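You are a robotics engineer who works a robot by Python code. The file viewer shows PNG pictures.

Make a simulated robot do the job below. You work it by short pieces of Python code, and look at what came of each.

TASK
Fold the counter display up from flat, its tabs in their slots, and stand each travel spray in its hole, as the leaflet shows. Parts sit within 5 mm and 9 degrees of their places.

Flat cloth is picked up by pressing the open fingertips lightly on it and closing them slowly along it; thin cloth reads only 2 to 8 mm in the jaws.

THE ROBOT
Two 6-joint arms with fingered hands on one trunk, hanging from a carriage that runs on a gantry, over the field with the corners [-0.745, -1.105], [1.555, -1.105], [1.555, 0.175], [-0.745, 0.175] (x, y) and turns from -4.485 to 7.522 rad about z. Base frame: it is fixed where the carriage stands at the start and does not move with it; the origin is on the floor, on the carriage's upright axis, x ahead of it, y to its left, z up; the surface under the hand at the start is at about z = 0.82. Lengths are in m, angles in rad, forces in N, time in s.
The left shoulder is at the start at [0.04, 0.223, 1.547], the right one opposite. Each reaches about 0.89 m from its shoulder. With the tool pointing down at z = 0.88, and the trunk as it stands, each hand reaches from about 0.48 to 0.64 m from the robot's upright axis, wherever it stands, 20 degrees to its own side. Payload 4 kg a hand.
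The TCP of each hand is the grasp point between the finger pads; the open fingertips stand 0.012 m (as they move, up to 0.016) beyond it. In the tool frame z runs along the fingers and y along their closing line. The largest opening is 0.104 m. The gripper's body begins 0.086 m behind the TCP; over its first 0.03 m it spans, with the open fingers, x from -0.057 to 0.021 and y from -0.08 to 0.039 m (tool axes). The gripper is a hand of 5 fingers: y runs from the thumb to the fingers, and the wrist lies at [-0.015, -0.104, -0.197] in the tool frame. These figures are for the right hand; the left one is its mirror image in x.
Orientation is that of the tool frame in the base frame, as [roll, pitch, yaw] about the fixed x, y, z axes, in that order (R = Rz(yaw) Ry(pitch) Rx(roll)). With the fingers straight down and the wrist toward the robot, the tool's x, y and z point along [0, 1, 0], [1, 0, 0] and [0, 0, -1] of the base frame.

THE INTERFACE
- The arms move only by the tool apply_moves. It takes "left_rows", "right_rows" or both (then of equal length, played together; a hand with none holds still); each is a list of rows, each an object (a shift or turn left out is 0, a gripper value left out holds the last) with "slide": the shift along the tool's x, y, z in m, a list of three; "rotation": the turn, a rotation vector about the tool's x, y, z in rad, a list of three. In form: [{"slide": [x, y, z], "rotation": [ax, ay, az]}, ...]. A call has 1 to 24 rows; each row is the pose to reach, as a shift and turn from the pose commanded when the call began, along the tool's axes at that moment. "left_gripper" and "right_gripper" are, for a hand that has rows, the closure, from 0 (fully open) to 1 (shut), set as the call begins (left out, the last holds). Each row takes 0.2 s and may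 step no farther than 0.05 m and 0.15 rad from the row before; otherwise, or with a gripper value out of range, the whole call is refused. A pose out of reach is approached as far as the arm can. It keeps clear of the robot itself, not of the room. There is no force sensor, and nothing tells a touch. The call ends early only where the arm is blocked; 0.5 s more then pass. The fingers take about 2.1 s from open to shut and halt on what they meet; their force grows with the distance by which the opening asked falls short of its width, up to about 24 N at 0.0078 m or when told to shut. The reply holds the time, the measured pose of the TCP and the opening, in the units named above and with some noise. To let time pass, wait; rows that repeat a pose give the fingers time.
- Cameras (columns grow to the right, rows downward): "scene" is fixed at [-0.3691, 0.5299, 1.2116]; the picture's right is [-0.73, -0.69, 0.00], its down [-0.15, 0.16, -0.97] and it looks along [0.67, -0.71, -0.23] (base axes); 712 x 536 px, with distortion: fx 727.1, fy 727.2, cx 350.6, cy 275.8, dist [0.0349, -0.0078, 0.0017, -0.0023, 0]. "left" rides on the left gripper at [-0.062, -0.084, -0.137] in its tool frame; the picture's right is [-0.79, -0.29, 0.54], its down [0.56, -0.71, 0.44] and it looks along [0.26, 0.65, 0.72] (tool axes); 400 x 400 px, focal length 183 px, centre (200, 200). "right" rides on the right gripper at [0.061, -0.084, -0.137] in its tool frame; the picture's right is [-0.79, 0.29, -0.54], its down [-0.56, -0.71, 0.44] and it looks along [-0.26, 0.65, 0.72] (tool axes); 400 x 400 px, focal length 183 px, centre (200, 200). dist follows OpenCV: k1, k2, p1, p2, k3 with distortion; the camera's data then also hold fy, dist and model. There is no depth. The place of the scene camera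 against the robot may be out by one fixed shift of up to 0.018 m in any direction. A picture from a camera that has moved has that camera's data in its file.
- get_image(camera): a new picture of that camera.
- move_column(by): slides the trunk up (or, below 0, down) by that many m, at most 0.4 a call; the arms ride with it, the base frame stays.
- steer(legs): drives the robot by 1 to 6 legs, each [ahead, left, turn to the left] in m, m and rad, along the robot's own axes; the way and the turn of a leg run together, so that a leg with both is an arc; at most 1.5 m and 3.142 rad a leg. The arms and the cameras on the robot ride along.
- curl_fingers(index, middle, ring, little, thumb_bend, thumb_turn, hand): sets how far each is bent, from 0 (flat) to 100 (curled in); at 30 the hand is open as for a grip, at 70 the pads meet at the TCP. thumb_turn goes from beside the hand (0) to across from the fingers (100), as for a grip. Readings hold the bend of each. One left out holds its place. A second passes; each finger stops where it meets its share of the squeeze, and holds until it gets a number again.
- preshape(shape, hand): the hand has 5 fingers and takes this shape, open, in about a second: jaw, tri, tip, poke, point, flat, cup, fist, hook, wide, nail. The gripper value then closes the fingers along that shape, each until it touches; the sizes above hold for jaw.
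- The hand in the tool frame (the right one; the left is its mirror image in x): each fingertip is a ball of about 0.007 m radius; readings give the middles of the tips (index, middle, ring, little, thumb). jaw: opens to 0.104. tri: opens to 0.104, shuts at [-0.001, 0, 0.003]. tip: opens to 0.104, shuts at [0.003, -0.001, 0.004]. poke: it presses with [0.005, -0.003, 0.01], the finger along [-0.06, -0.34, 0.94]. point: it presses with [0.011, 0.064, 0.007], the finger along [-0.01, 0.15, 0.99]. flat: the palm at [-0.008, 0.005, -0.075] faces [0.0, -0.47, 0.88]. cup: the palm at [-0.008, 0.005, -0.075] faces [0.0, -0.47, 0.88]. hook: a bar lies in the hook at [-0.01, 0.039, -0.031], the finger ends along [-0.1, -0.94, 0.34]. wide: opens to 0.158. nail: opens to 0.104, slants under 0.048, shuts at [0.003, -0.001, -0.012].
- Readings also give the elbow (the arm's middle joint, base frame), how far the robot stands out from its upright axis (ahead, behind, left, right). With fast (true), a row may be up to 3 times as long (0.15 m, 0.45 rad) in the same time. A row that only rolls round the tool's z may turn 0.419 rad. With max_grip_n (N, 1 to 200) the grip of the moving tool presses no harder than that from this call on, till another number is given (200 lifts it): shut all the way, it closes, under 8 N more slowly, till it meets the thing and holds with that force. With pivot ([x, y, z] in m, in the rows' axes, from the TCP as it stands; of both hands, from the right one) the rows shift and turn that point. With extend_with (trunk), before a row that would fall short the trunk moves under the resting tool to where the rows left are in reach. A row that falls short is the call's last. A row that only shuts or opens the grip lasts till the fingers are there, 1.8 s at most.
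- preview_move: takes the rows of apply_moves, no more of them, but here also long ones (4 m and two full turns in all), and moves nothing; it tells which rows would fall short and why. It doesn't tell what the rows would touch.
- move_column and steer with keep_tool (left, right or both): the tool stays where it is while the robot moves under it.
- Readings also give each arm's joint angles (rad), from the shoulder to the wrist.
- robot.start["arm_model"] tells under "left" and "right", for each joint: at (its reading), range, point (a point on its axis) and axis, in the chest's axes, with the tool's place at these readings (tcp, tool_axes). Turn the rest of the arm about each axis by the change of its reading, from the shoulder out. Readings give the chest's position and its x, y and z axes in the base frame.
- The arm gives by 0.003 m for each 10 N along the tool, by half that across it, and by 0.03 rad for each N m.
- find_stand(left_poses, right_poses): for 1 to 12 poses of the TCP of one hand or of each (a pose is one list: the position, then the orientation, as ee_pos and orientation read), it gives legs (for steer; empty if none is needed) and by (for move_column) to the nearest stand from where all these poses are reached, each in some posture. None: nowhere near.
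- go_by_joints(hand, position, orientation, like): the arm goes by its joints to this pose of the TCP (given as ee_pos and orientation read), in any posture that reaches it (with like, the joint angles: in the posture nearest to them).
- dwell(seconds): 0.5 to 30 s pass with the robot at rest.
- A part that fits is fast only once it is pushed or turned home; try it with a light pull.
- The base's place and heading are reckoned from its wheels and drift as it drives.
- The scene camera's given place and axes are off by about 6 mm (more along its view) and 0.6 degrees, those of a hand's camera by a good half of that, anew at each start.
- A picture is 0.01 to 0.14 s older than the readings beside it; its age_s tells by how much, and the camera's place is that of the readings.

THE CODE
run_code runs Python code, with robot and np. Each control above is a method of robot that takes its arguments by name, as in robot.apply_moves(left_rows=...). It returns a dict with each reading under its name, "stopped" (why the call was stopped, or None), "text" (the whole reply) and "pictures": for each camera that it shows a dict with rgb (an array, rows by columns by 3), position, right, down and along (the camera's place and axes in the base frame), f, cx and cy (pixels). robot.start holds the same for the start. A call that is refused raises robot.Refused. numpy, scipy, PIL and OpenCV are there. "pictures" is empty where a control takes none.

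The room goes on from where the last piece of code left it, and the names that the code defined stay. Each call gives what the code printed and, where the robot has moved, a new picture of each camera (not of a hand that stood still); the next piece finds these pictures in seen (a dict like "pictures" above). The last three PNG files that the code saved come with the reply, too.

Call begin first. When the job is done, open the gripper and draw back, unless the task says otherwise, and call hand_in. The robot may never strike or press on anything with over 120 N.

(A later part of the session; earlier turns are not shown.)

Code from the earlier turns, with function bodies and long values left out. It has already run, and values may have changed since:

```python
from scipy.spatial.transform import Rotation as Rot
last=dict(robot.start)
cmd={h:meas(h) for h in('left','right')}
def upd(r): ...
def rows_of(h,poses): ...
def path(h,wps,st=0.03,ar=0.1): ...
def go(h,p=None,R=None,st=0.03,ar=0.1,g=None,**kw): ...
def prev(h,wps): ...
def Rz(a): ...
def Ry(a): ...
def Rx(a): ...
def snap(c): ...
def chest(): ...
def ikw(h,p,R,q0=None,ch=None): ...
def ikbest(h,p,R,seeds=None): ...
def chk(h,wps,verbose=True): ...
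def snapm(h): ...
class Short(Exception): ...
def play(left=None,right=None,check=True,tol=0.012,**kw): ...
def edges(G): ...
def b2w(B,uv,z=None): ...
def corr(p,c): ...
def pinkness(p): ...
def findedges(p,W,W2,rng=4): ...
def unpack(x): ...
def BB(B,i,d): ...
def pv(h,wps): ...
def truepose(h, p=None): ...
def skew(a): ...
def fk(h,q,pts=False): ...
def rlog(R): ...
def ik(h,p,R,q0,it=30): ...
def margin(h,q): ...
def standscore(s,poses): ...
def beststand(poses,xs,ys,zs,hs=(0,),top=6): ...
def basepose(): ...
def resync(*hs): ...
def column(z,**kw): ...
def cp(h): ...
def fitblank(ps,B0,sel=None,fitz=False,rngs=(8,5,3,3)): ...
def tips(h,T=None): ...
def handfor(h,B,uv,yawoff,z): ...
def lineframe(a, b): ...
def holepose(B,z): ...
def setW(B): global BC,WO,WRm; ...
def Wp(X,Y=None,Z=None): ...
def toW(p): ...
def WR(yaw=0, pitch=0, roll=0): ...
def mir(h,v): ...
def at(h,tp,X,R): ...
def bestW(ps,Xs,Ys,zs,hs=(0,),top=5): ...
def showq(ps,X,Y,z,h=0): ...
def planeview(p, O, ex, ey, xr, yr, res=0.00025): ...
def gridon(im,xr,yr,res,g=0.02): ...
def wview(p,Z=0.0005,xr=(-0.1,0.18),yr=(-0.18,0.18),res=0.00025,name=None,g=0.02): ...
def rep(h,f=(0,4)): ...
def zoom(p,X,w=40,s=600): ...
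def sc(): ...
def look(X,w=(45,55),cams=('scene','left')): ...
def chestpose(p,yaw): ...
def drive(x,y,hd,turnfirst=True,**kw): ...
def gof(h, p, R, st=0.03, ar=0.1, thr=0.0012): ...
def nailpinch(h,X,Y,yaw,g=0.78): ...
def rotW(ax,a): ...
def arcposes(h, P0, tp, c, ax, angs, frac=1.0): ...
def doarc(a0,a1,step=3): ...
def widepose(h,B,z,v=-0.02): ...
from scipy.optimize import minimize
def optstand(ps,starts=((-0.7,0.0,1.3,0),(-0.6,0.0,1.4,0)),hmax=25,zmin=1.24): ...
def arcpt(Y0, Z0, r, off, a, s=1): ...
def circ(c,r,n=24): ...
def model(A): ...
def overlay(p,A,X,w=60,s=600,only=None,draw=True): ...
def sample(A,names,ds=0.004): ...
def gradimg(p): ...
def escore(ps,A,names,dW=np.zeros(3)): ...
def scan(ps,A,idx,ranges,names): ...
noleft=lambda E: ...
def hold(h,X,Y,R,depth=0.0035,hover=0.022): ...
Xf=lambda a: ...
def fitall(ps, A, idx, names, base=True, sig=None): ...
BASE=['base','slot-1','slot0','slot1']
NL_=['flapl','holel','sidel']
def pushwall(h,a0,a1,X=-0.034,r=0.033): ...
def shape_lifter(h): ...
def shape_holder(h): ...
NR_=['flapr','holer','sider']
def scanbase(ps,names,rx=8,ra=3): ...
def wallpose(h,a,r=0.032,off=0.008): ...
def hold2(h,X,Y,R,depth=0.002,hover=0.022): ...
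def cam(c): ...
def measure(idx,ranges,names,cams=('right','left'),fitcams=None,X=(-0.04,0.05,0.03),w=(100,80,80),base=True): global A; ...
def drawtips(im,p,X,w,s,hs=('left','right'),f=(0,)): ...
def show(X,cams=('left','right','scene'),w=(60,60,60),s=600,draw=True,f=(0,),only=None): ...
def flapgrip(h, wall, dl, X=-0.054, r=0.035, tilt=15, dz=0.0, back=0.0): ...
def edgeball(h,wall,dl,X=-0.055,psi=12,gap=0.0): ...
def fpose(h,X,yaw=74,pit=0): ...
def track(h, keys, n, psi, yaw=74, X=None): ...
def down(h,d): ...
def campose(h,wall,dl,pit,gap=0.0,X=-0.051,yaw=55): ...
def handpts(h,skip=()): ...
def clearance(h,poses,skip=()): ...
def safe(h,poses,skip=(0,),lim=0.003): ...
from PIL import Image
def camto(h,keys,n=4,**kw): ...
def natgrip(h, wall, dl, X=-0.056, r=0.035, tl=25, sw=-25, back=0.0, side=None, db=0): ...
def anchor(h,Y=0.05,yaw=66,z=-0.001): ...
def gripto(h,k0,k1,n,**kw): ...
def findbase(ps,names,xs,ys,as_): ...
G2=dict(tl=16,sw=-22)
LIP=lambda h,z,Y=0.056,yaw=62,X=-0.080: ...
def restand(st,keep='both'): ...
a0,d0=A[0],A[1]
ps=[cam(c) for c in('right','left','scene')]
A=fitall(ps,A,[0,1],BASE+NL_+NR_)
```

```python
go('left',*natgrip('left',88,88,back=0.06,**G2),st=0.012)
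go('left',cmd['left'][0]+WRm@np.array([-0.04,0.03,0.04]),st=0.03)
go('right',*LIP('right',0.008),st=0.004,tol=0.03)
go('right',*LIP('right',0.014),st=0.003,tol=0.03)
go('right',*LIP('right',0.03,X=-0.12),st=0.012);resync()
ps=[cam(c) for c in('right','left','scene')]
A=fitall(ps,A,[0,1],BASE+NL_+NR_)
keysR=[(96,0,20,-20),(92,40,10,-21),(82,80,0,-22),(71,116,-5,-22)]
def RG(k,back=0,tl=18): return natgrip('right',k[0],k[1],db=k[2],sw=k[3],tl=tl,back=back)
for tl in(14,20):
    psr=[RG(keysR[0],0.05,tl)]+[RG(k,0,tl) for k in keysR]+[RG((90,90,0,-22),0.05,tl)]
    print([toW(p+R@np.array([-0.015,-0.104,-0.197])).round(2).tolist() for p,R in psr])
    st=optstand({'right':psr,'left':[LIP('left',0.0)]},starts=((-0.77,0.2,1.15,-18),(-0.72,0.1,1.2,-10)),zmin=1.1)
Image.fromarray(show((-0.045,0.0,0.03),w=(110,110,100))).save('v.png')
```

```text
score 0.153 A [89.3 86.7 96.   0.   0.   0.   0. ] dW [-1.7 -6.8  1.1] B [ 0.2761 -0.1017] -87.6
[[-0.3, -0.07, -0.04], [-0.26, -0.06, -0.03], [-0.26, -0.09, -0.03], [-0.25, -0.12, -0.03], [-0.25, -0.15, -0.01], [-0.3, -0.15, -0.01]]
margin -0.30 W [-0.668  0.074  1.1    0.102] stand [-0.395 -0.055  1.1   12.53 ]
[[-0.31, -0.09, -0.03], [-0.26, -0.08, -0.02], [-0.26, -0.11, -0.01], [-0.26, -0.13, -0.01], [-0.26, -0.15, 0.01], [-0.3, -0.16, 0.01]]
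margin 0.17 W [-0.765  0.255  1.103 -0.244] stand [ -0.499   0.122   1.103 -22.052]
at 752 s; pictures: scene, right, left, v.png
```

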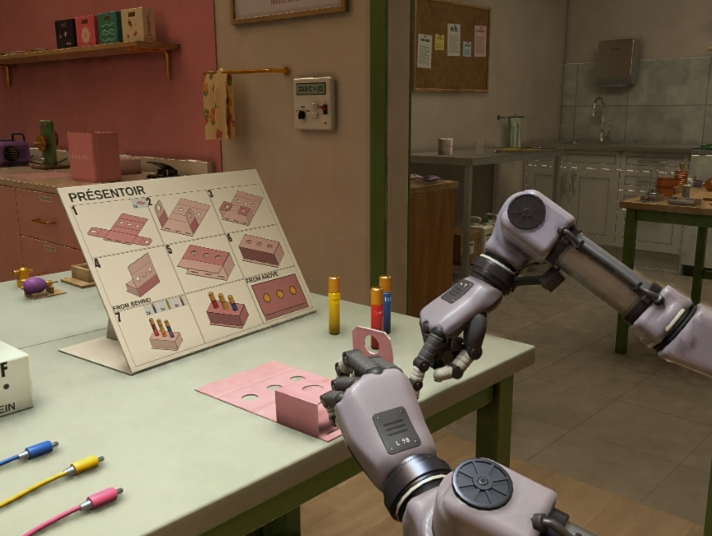

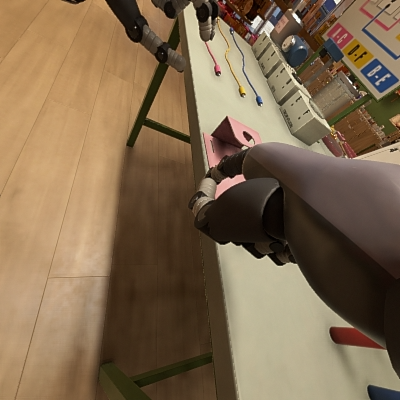

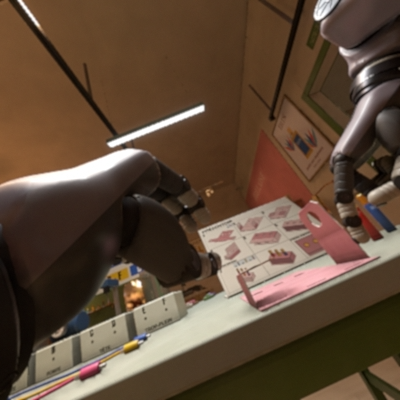

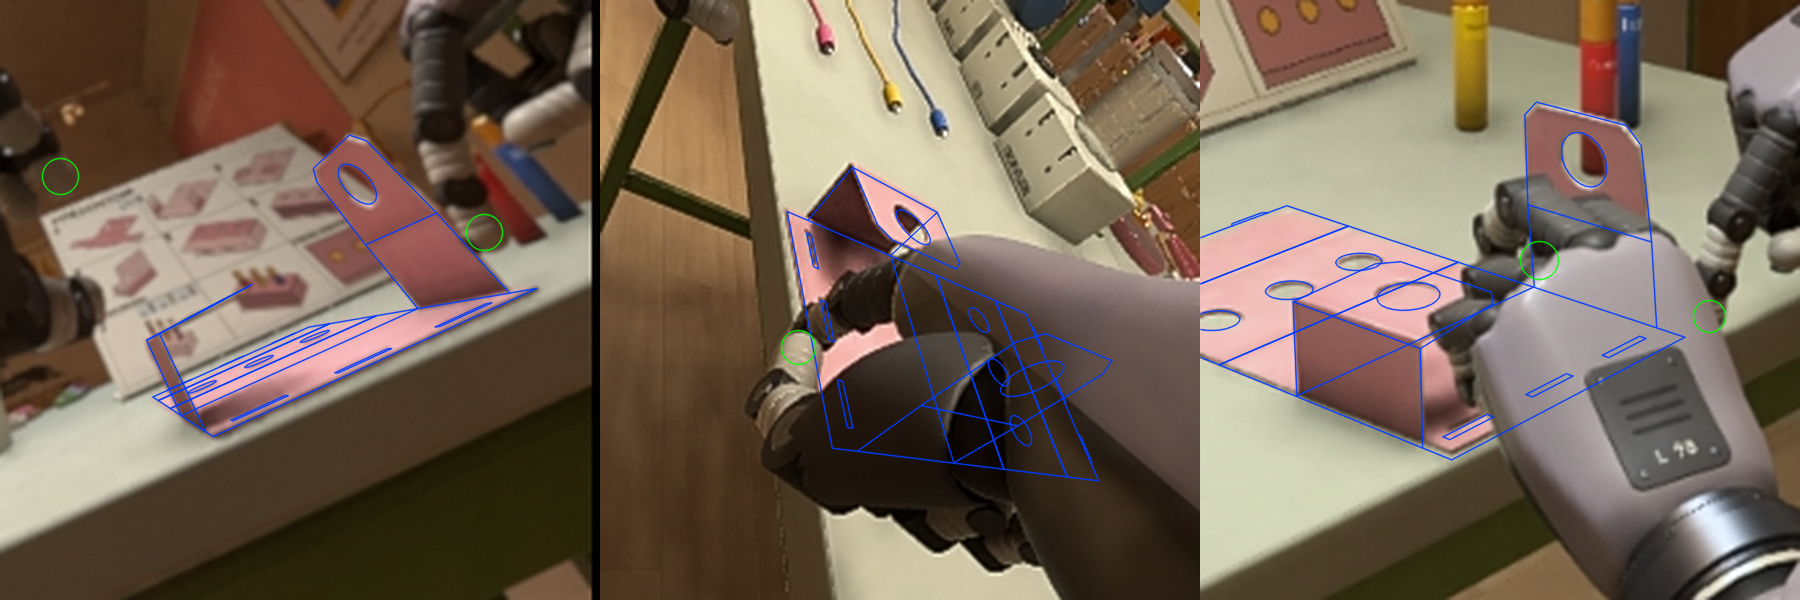

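```python
for tl,sw0,yw in((20,-20,62),(24,-22,62),(20,-28,62),(20,-24,70)):
    keysR=[(96,0,20,sw0),(92,40,10,sw0),(82,80,0,-24),(71,116,-5,-24)]
    psr=[RG(keysR[0],0.05,tl)]+[RG(k,0,tl) for k in keysR]+[RG((90,90,0,-22),0.05,tl)]
    st=optstand({'right':psr,'left':[LIP('left',0.0,yaw=yw)]},starts=((-0.76,0.2,1.18,-18),(-0.72,0.1,1.25,-10)),zmin=1.18)
```

```text
margin 0.08 W [-0.701  0.188  1.188 -0.201] stand [ -0.433   0.058   1.188 -17.782]
margin 0.14 W [-0.731  0.212  1.18  -0.22 ] stand [ -0.463   0.08    1.18  -19.657]
margin 0.09 W [-0.69   0.207  1.181 -0.241] stand [ -0.422   0.077   1.181 -21.695]
margin 0.13 W [-0.696  0.239  1.18  -0.25 ] stand [ -0.429   0.108   1.18  -22.66 ]
at 752 s; pictures: none, as the robot has not moved
```

```python
TL=22;keysR=[(96,0,20,-22),(92,40,10,-22),(82,80,0,-24),(71,116,-5,-24)]
st=(-0.465,0.085,1.17,-20)
x0,y0,h0=basepose();drive(x0-0.12,y0,np.degrees(h0))
drive(st[0]-0.14,st[1],st[3],turnfirst=False)
column(st[2])
upd(robot.preshape(shape='point',hand='left'));upd(robot.preshape(shape='tri',hand='right'))
play(right=[cmd['right']]*2,right_gripper=0.7,max_grip_n=12)
off=np.array([-0.14,0,0])
PL=LIP('left',0.05,X=-0.12);PL=(PL[0]+off,PL[1]);PR=RG(keysR[0],0.07,TL);PR=(PR[0]+off,PR[1])
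print(toW(cmd['left'][0]),toW(PL[0]),toW(cmd['right'][0]),toW(PR[0]))
print(last['left_joint angles'],last['right_joint angles'])
chk('left',[PL]);chk('right',[PR])
```

```text
base [-0.6063 -0.2347  0.2393] [-0.6063, -0.2347, 1.1846]
base [-0.6047  0.0771 -0.3515] [-0.6047, 0.0771, 1.1847]
[-0.2473  0.0394  0.069 ] [-0.2785  0.1227  0.049 ] [-0.3562 -0.1395  0.0138] [-0.2637 -0.0738  0.0537]
[0.241, 0.028, 0.0, 1.583, 1.934, -0.567, -1.648] [0.628, -0.152, 0.0, 1.511, 0.328, -1.662, -0.688]
left ok min margin 0.07 [ 0.57 -0.19  0.    1.72  0.21 -1.76 -0.53]
right ok min margin 0.12 [ 0.39 -0.07  0.    1.07  2.64 -0.62 -1.47]
at 764 s; pictures: scene, right, left
```

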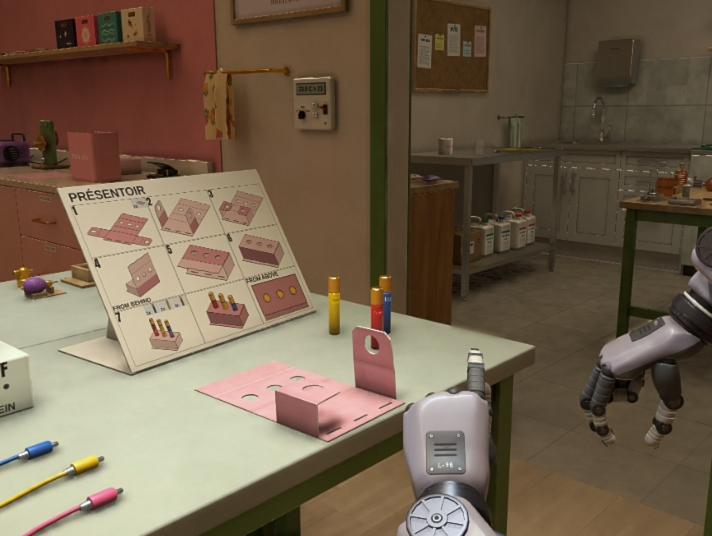

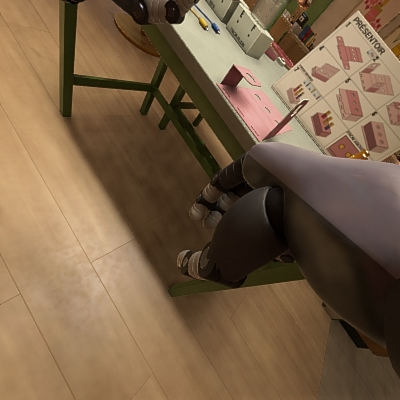

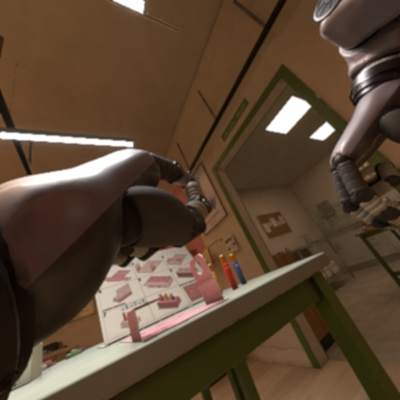

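```python
go('left',*PL,max_grip_n=200);go('right',*PR)
drive(st[0],st[1],st[3])
ps=[cam(c) for c in('right','left','scene')]
findbase(ps,BASE+NL_+NR_,np.arange(-6,7,2),np.arange(-6,7,2),np.arange(-1.5,2,1.5))
A=fitall(ps,A,[0,1,2,3],BASE+NL_+NR_)
print(toW(tips('left'))[0].round(3),toW(tips('right'))[[0,1,4]].round(3))
Image.fromarray(show((-0.045,0.0,0.03),w=(110,110,100),f=(0,1,4))).save('v.png')
```

```text
base [-0.4682  0.0847 -0.3539] [-0.4682, 0.0847, 1.1708]
[[0.147, 2.0, -2.0, -1.5], [0.147, 2.0, -2.0, 0.0], [0.146, 0.0, -2.0, -1.5]]
score 0.158 A [91.9 90.4 97.8  0.7  0.   0.   0. ] dW [-1.9  0.5  0. ] B [ 0.2763 -0.1031] -89.1
[-0.125  0.066  0.049] [[-0.116 -0.088  0.074]
 [-0.108 -0.094  0.059]
 [-0.13  -0.055  0.042]]
at 773 s; pictures: scene, right, left, v.png
```

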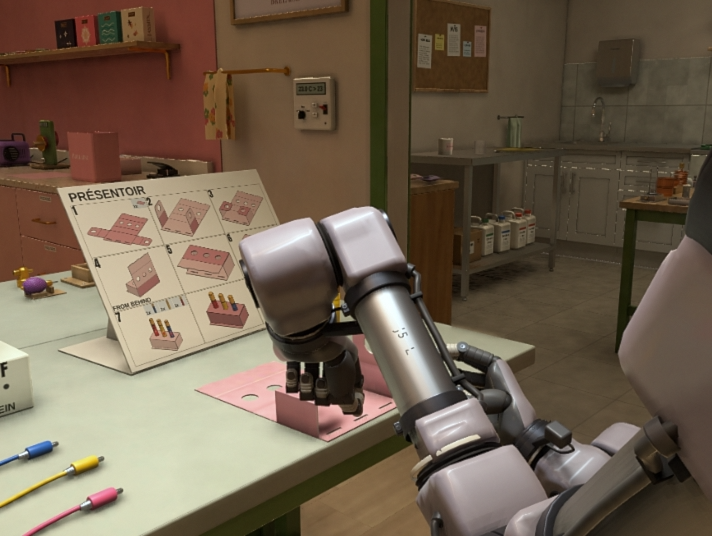

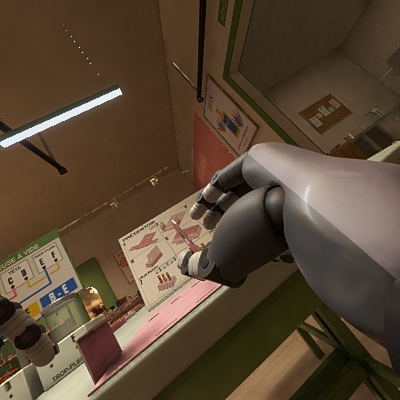

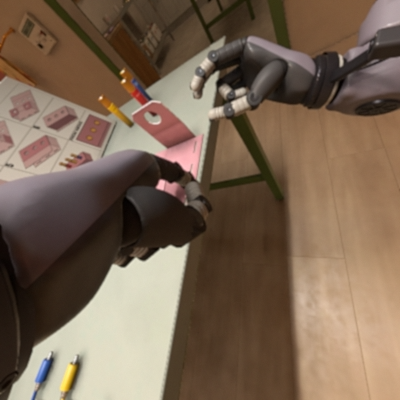

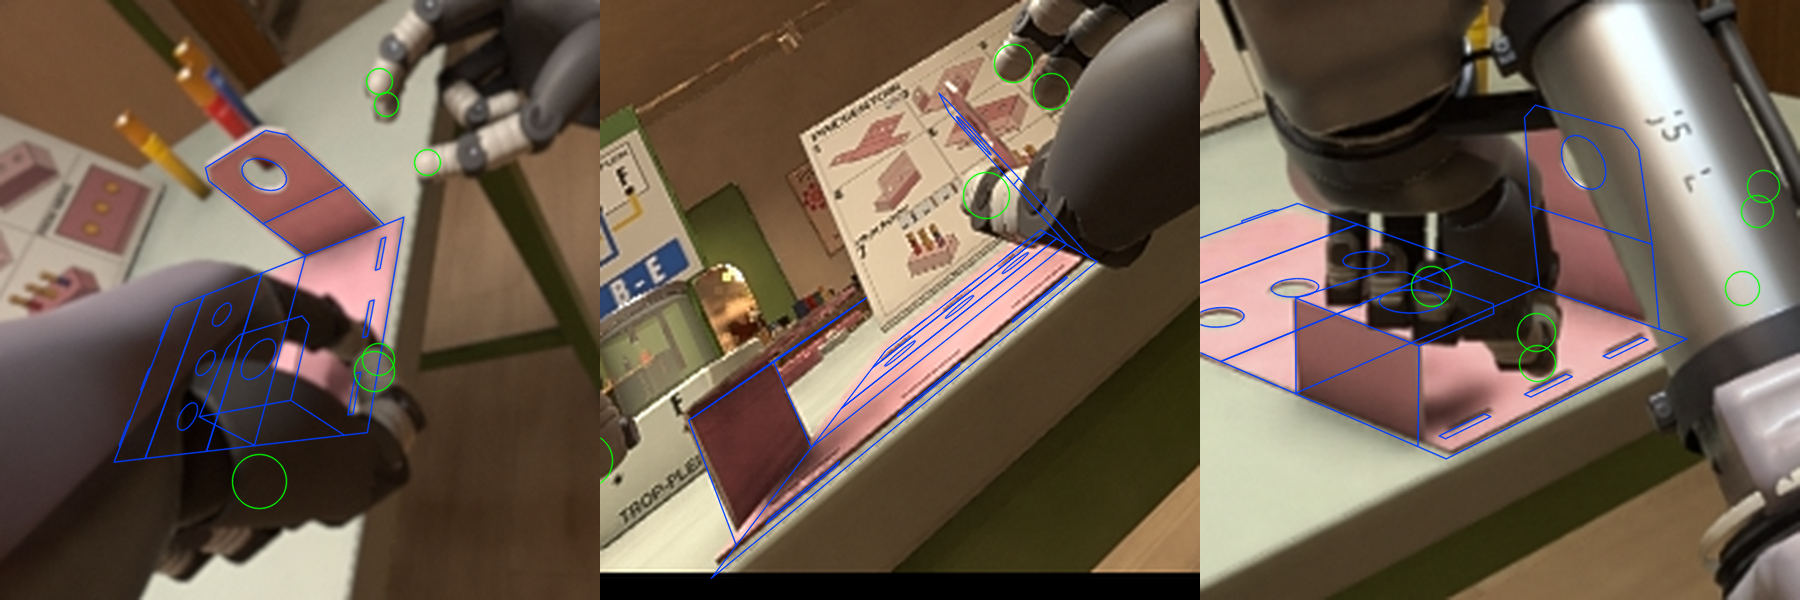

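```python
def anchor(h,z=-0.003,**kw):
    k2=dict(kw);k2['X']=kw.get('X',-0.080)-0.015
    gof(h,*LIP(h,0.016,**k2))
    go(h,*LIP(h,0.013,**kw),st=0.006)
    go(h,*LIP(h,0.007,**kw),st=0.003)
    go(h,*LIP(h,z,**kw),st=0.003,tol=0.02);rep(h,(0,))
def unanchor(h,**kw):
    go(h,*LIP(h,0.008,**kw),st=0.004,tol=0.03)
    go(h,*LIP(h,0.014,**kw),st=0.003,tol=0.03)
    k2=dict(kw);k2['X']=kw.get('X',-0.080)-0.04
    go(h,*LIP(h,0.03,**k2),st=0.012);resync(h)
anchor('left')
ps=[cam(c) for c in('right','left','scene')]
A=fitall(ps,A,[2,3],BASE+NL_+NR_)
keysR[0]=(A[2],A[3],20,-22)
gof('right',*RG(keysR[0],0.04,TL));print(clearance('right',[RG(k,0,TL) for k in keysR]))
go('right',*RG(keysR[0],0.0,TL),st=0.012);rep('right',(0,1,4))
Image.fromarray(show((-0.045,-0.04,0.04),w=(90,110,100),f=(0,1,4))).save('v.png')
```

```text
left off by [ 0.0011 -0.0006  0.0066] 0.027
left err [ 0.6 -1.2  7.4] rot [-26.  -4.   5.] tipsW [[-78.5, 52.7, 6.2]] [27.0, 100.0, 100.0, 100.0, 100.0, 87.0] 0.0
score 0.141 A [91.9 90.4 91.3  5.8  0.   0.   0. ] dW [ 2.8 -1.1  1.1] B [ 0.2791 -0.1042] -88.0
(0.0043, 'tip4', 3)
right err [ 0.5  0.8 -0.8] rot [3. 3. 0.] tipsW [[-50.5, -82.2, 96.5], [-43.1, -89.4, 81.4], [-63.8, -49.9, 63.9]] [58.0, 58.0, 95.0, 96.0, 57.0, 100.0] 0.0329
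at 782 s; pictures: scene, right, left, v.png
```

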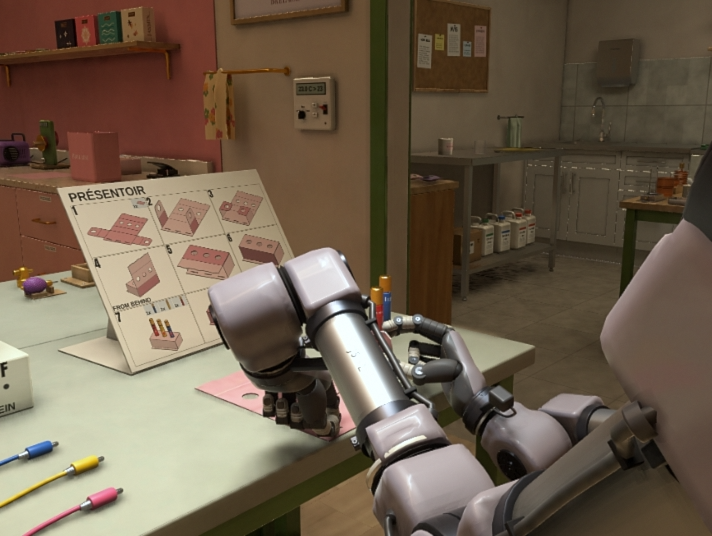

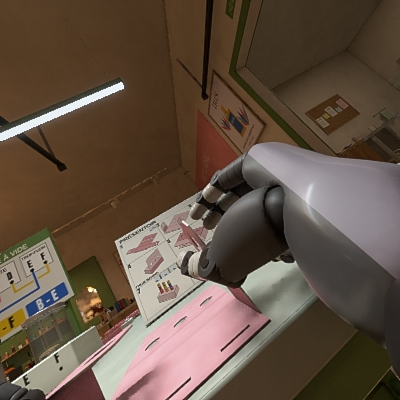

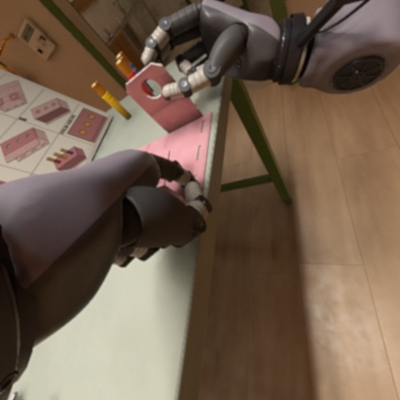

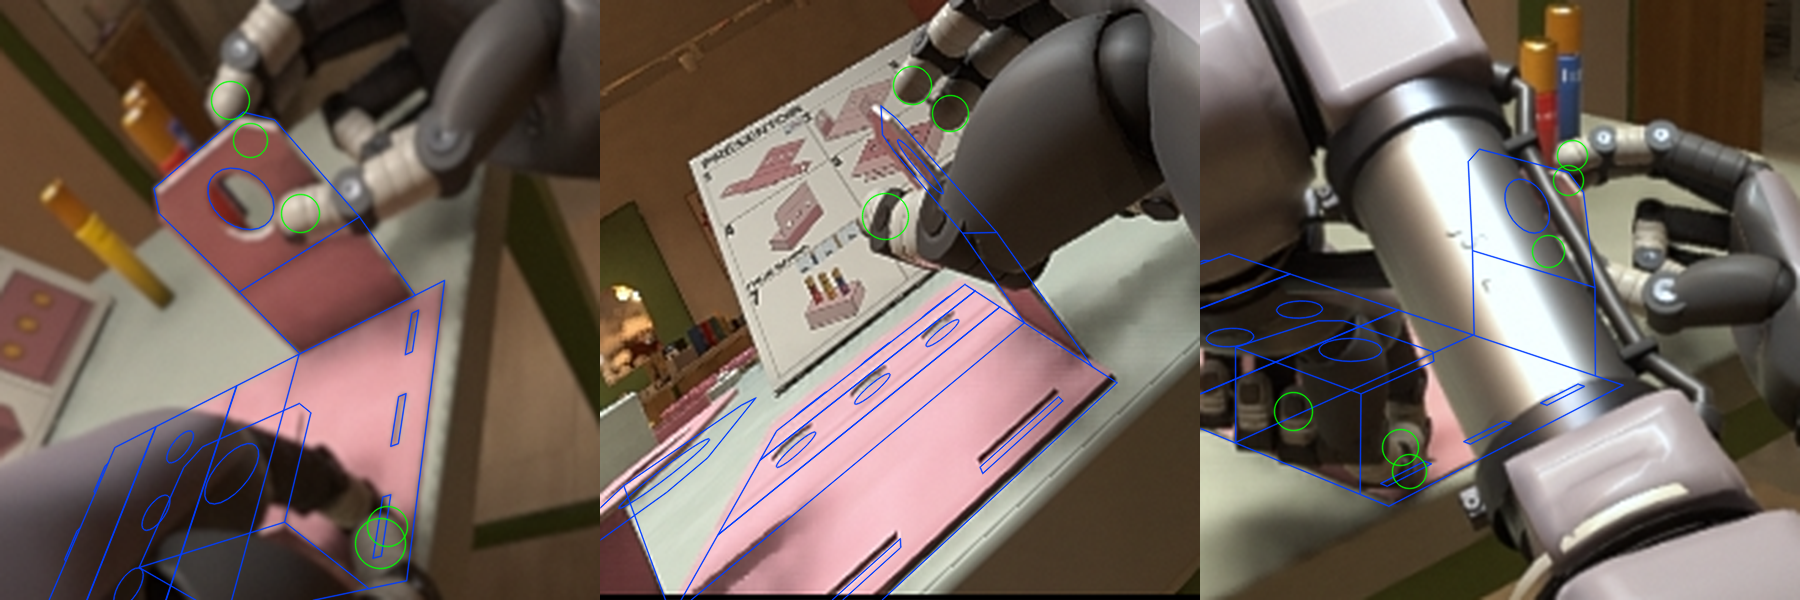

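```python
play(right=[cmd['right']]*5,right_gripper=1.0,max_grip_n=14);rep('right',(0,1,4))
def RGto(ks,n): return [RG(np.array(k0)*(1-t)+np.array(k1)*t,0,TL) for k0,k1 in zip(ks[:-1],ks[1:]) for t in np.linspace(0,1,n+1)[1:]]
play(right=RGto(keysR[:3],6));upd(robot.dwell(seconds=0.5));rep('right',(0,1,4));rep('left',(0,))
ps=[cam(c) for c in('right','left')]
A=scan(ps,A,[2,3],[np.arange(70,105,3),np.arange(55,95,3)],NR_)
A=fitall(ps,A,[2,3],BASE+NR_,base=False)
Image.fromarray(show((-0.045,-0.04,0.03),w=(90,110,100),f=(0,1,4))).save('v.png')
```

```text
right err [ 0.4 -0.6 -1.1] rot [-2.  3.  1.] tipsW [[-56.0, -72.6, 85.2], [-50.9, -76.3, 70.3], [-58.8, -63.5, 72.3]] [70.0, 71.0, 100.0, 100.0, 67.0, 100.0] 0.0043
right err [ 0.9 -0.4  0.9] rot [-1. -2. -5.] tipsW [[-56.0, -42.9, 59.8], [-49.8, -56.4, 55.8], [-58.7, -46.2, 46.9]] [71.0, 71.0, 100.0, 100.0, 68.0, 100.0] 0.0034
left err [ 3.2 -3.6  7.8] rot [-30.  -3.   3.] tipsW [[-78.0, 55.6, 5.7]] [29.0, 100.0, 100.0, 100.0, 100.0, 87.0] 0.096
[[0.095, 85.0, 79.0], [0.092, 85.0, 73.0], [0.09, 82.0, 85.0]] median 0.071
score 0.108 A [91.9 90.4 84.5 79.8  0.   0.   0. ] dW [ 0.2 -3.2  1.7] B [ 0.2791 -0.1042] -88.0
at 788 s; pictures: scene, right, v.png
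```

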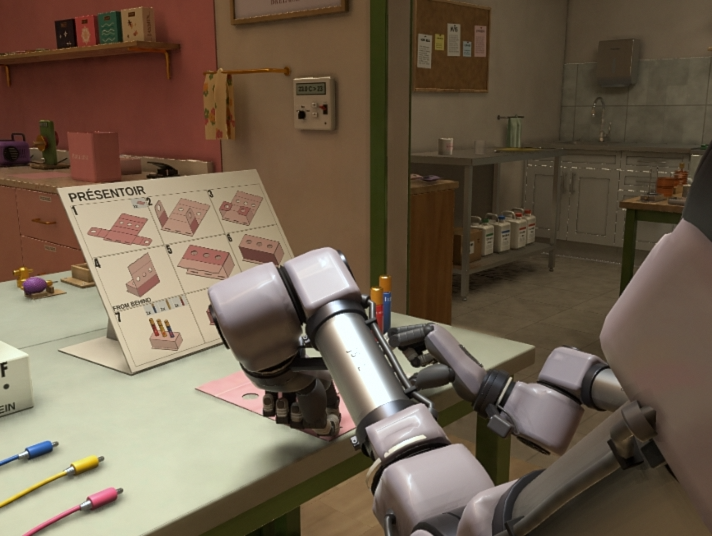

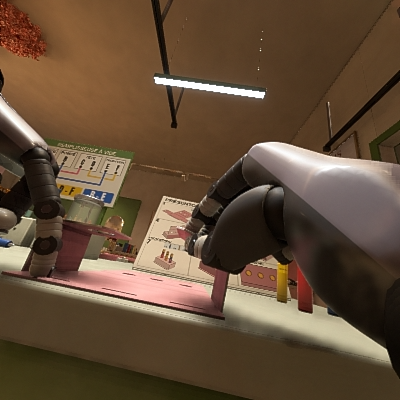

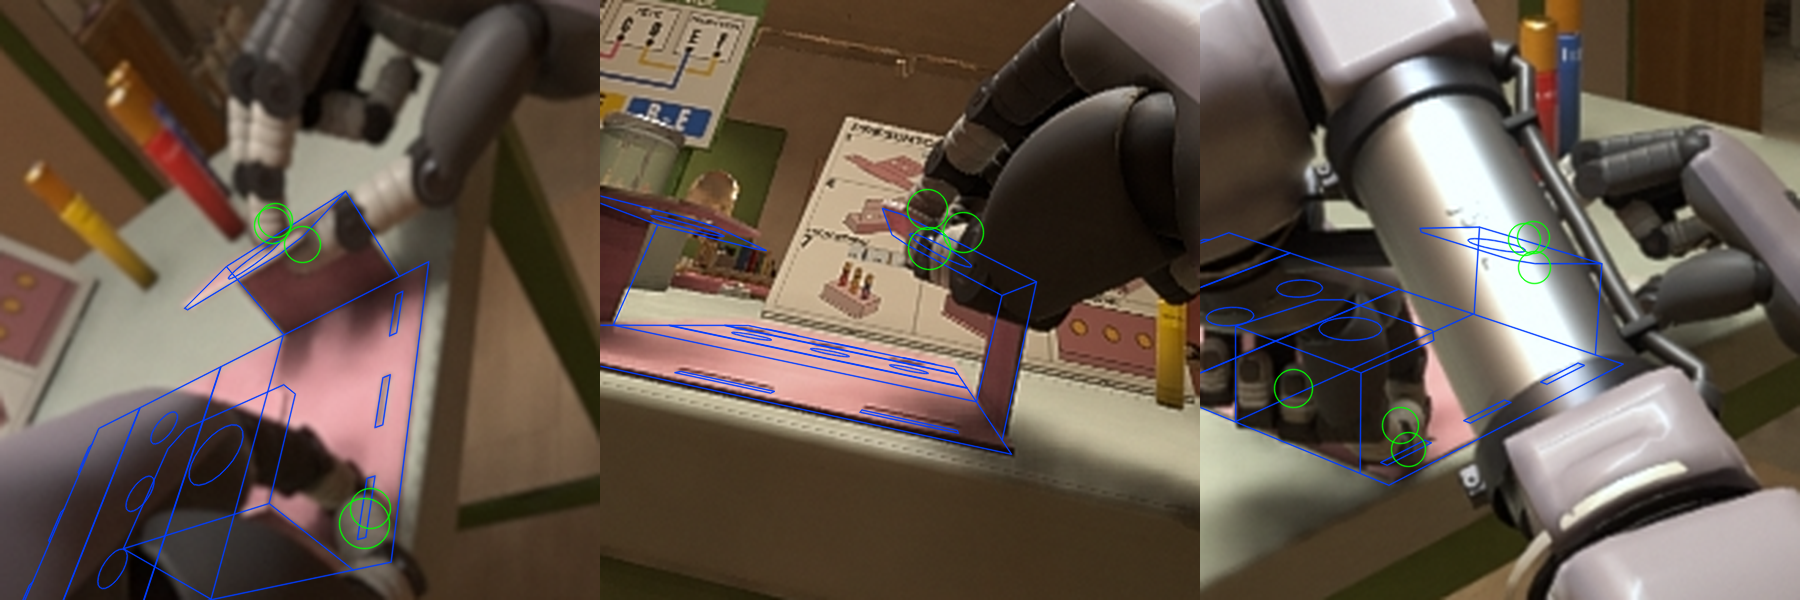

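```python
kE=(72,118,-5,-24)
play(right=RGto([keysR[2],kE],7));upd(robot.dwell(seconds=0.5));rep('right',(0,1,4))
ps=[cam(c) for c in('right','left')]
A=scan(ps,A,[2,3],[np.arange(60,90,3),np.arange(100,130,3)],NR_)
A=fitall(ps,A,[2,3],BASE+NR_,base=False)
im1=show((-0.045,-0.04,0.03),cams=('left','right'),w=(90,110),f=(0,1,4))
upd(robot.dwell(seconds=10))
kB=(89,90,0,-24)
play(right=RGto([kE,kB],5))
play(right=[cmd['right']]*3,right_gripper=0.72);upd(robot.dwell(seconds=3))
ps=[cam(c) for c in('right','left')]
A=scan(ps,A,[2,3],[np.arange(75,105,3),np.arange(70,110,3)],NR_)
A=fitall(ps,A,[2,3],BASE+NR_,base=False)
Image.fromarray(np.vstack([im1,show((-0.045,-0.04,0.03),cams=('left','right'),w=(90,110),f=(0,1,4))])).save('v.png')
```

```text
right err [ 0.7 -1.1  2.2] rot [-5. -4. -7.] tipsW [[-57.6, -47.8, 39.9], [-48.8, -61.7, 41.7], [-58.5, -57.0, 29.6]] [71.0, 71.0, 100.0, 100.0, 68.0, 100.0] 0.0035
[[0.091, 72.0, 118.0], [0.087, 72.0, 121.0], [0.086, 75.0, 115.0]] median 0.068
score 0.117 A [ 91.9  90.4  73.6 117.9   0.    0.    0. ] dW [ 0.5  1.  -1.3] B [ 0.2791 -0.1042] -88.0
[[0.111, 96.0, 85.0], [0.11, 93.0, 94.0], [0.105, 96.0, 88.0]] median 0.075
score 0.126 A [91.9 90.4 95.6 85.9  0.   0.   0. ] dW [ 1.3 -4.4 -0.2] B [ 0.2791 -0.1042] -88.0
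at 807 s; pictures: scene, right, v.png
```

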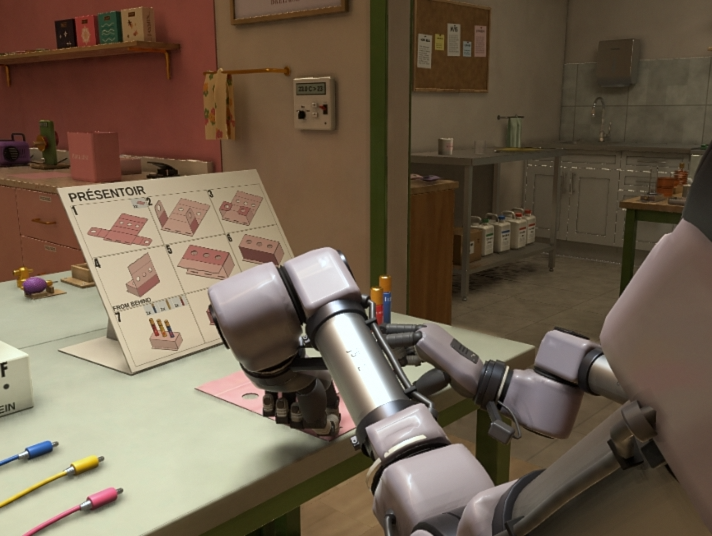

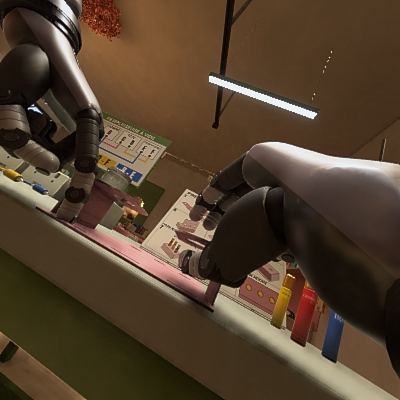

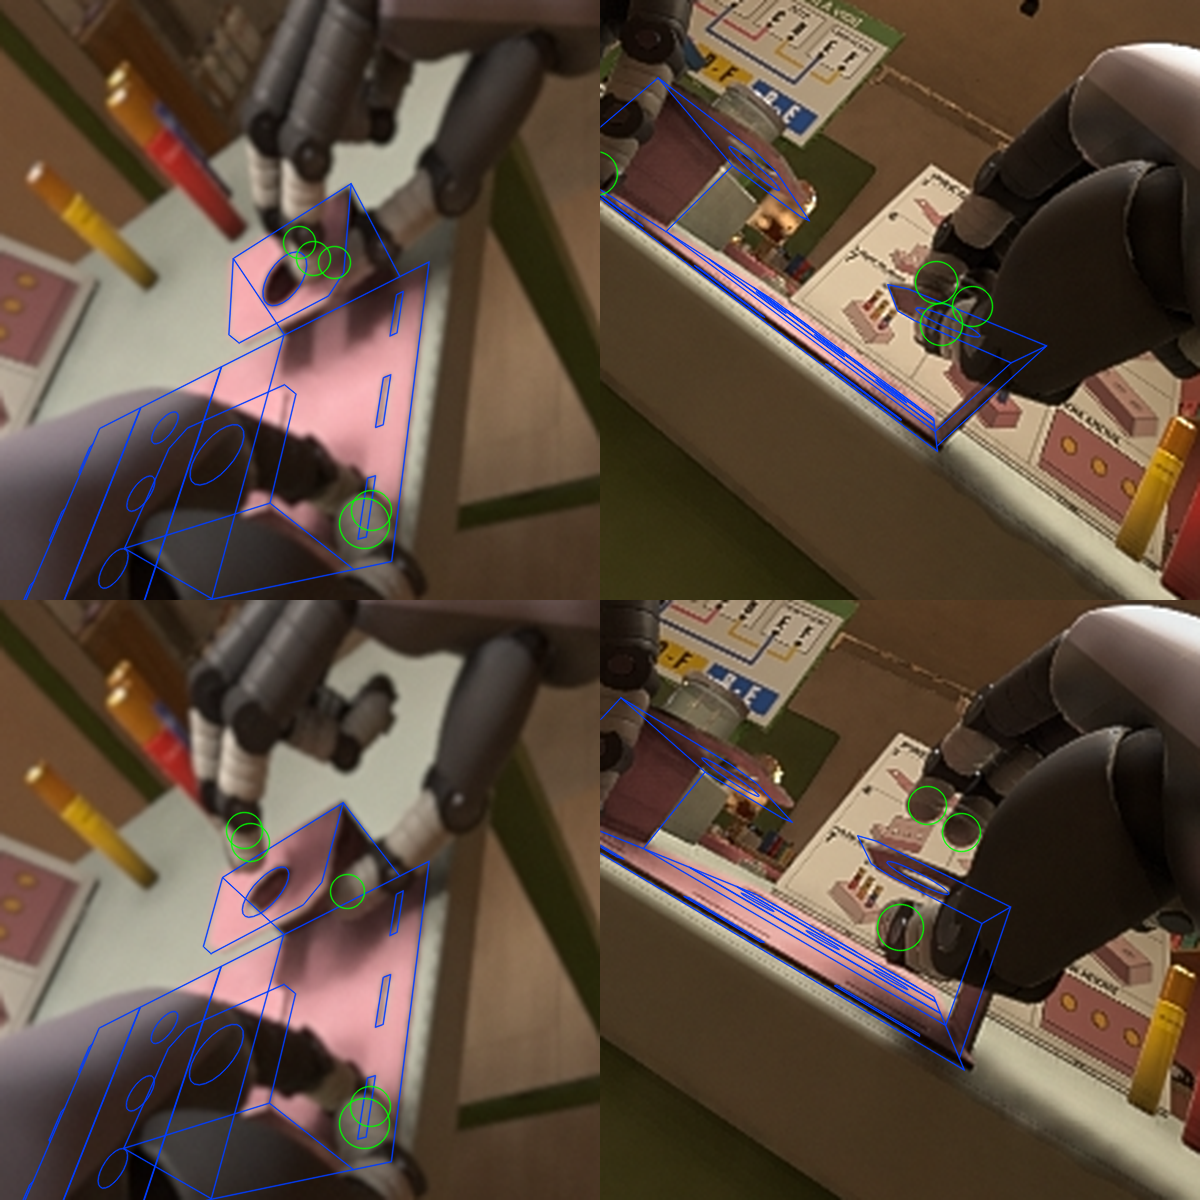

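```python
go('right',*RG(kB,0.06,TL),st=0.012)
P=cmd['right'];go('right',P[0]+WRm@np.array([-0.01,-0.025,0.012]),st=0.02);upd(robot.dwell(seconds=0.5))
def fitview(p,idx,names,A0=None,verbose=True):
    # fit angles and a full pose offset of this one view
    A0=np.array(A if A0 is None else A0,float)
    def mk(x):
        q=dict(p);q['position']=np.array(p['position'])+x[-6:-3]*1e-3
        Rr=Rot.from_rotvec(np.radians(x[-3:]*0.3)).as_matrix()
        for k in('right','down','along'): q[k]=Rr@np.array(p[k])
        a=A0.copy();a[list(idx)]=x[:len(idx)];return q,a
    def f(x):
        q,a=mk(x);return -escore([q],a,names)+2e-4*np.sum(x[-6:]**2)/4
    x=np.r_[A0[list(idx)],np.zeros(6)];best=None
    for s in(2.,-2.,1.,-1.):
        r=minimize(f,x,method='Nelder-Mead',options=dict(initial_simplex=np.vstack([x,x+np.eye(len(x))*s]),maxfev=350,xatol=0.1,fatol=1e-4))
        if best is None or r.fun<best.fun: best=r;x=r.x
    q,a=mk(best.x)
    if verbose: print('view score %.3f'%-best.fun,a.round(1),best.x[-6:].round(1))
    return q,a
p=cam('right');q,a=fitview(p,[0,1,2,3],BASE+NL_+NR_)
Image.fromarray(np.hstack([overlay(q,a,(-0.05,0,0.025),100,900,draw=False),overlay(q,a,(-0.05,0,0.025),100,900)])).save('v.png')
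```

```text
view score 0.092 [88.2 94.3 94.2 85.7  0.   0.   0. ] [ 3.   0.5  2.3  0.8  3.3 -1.3]
at 809 s; pictures: scene, right, v.png
```

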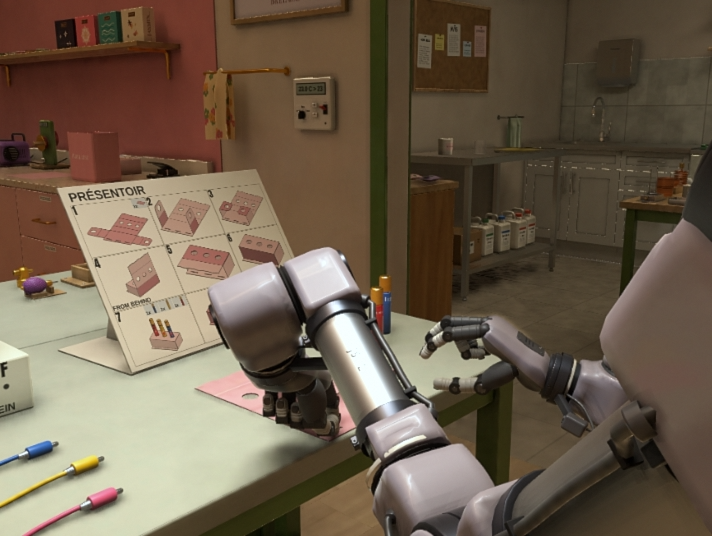

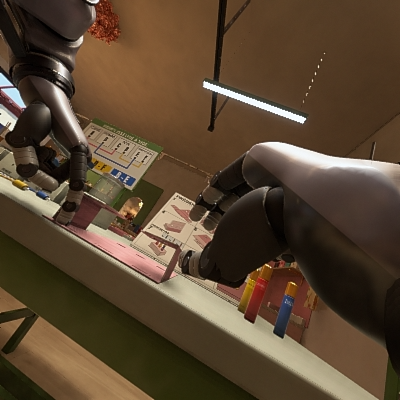

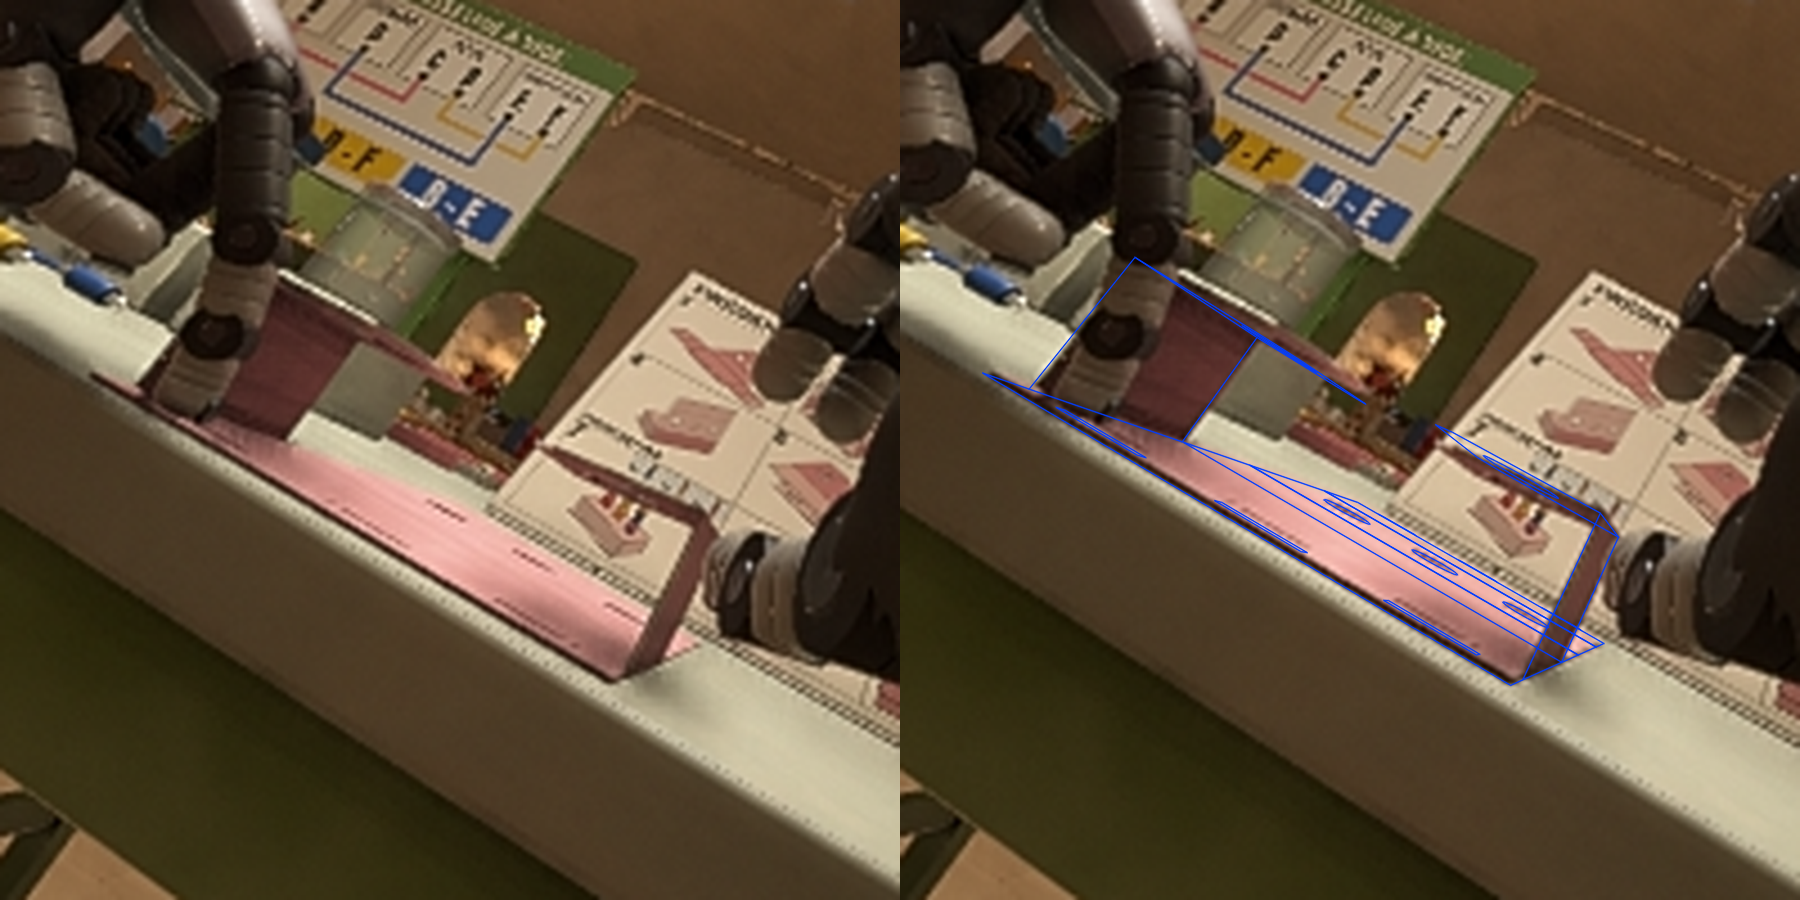

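```python
k0=(94,92,0,-24);kE=(66,90,0,-24)
go('right',*RG(k0,0.05,TL),st=0.02);go('right',*RG(k0,0.0,TL),st=0.012)
play(right=[cmd['right']]*5,right_gripper=1.0,max_grip_n=12)
play(right=RGto([k0,kE],6));upd(robot.dwell(seconds=0.5))
ps=[cam(c) for c in('right','left')]
A=scan(ps,A,[2,3],[np.arange(57,85,3),np.arange(80,110,3)],NR_)
A=fitall(ps,A,[2,3],BASE+NR_,base=False)
upd(robot.dwell(seconds=9))
kB=(88,91,0,-24)
play(right=RGto([kE,kB],5))
play(right=[cmd['right']]*3,right_gripper=0.72)
go('right',*RG(kB,0.06,TL),st=0.012)
P=cmd['right'];go('right',P[0]+WRm@np.array([-0.01,-0.025,0.03]),st=0.02);upd(robot.dwell(seconds=1))
A[:4]=[88.5,89,90,92]
p=cam('right');q,a=fitview(p,[0,1,2,3],BASE+NL_+NR_)
Image.fromarray(np.hstack([overlay(q,a,(-0.05,0,0.025),100,900,draw=False),overlay(q,a,(-0.05,0,0.025),100,900)])).save('v.png')
```

```text
[[0.088, 57.0, 104.0], [0.087, 60.0, 101.0], [0.085, 63.0, 95.0]] median 0.069
score 0.107 A [ 91.9  90.4  54.1 107.9   0.    0.    0. ] dW [ 6.1 10.7 -3.8] B [ 0.2791 -0.1042] -88.0
view score 0.076 [86.6 92.7 86.4 93.1  0.   0.   0. ] [ 3.4  1.7 -0.4  0.7  0.9 -1.4]
at 834 s; pictures: scene, right, v.png
```

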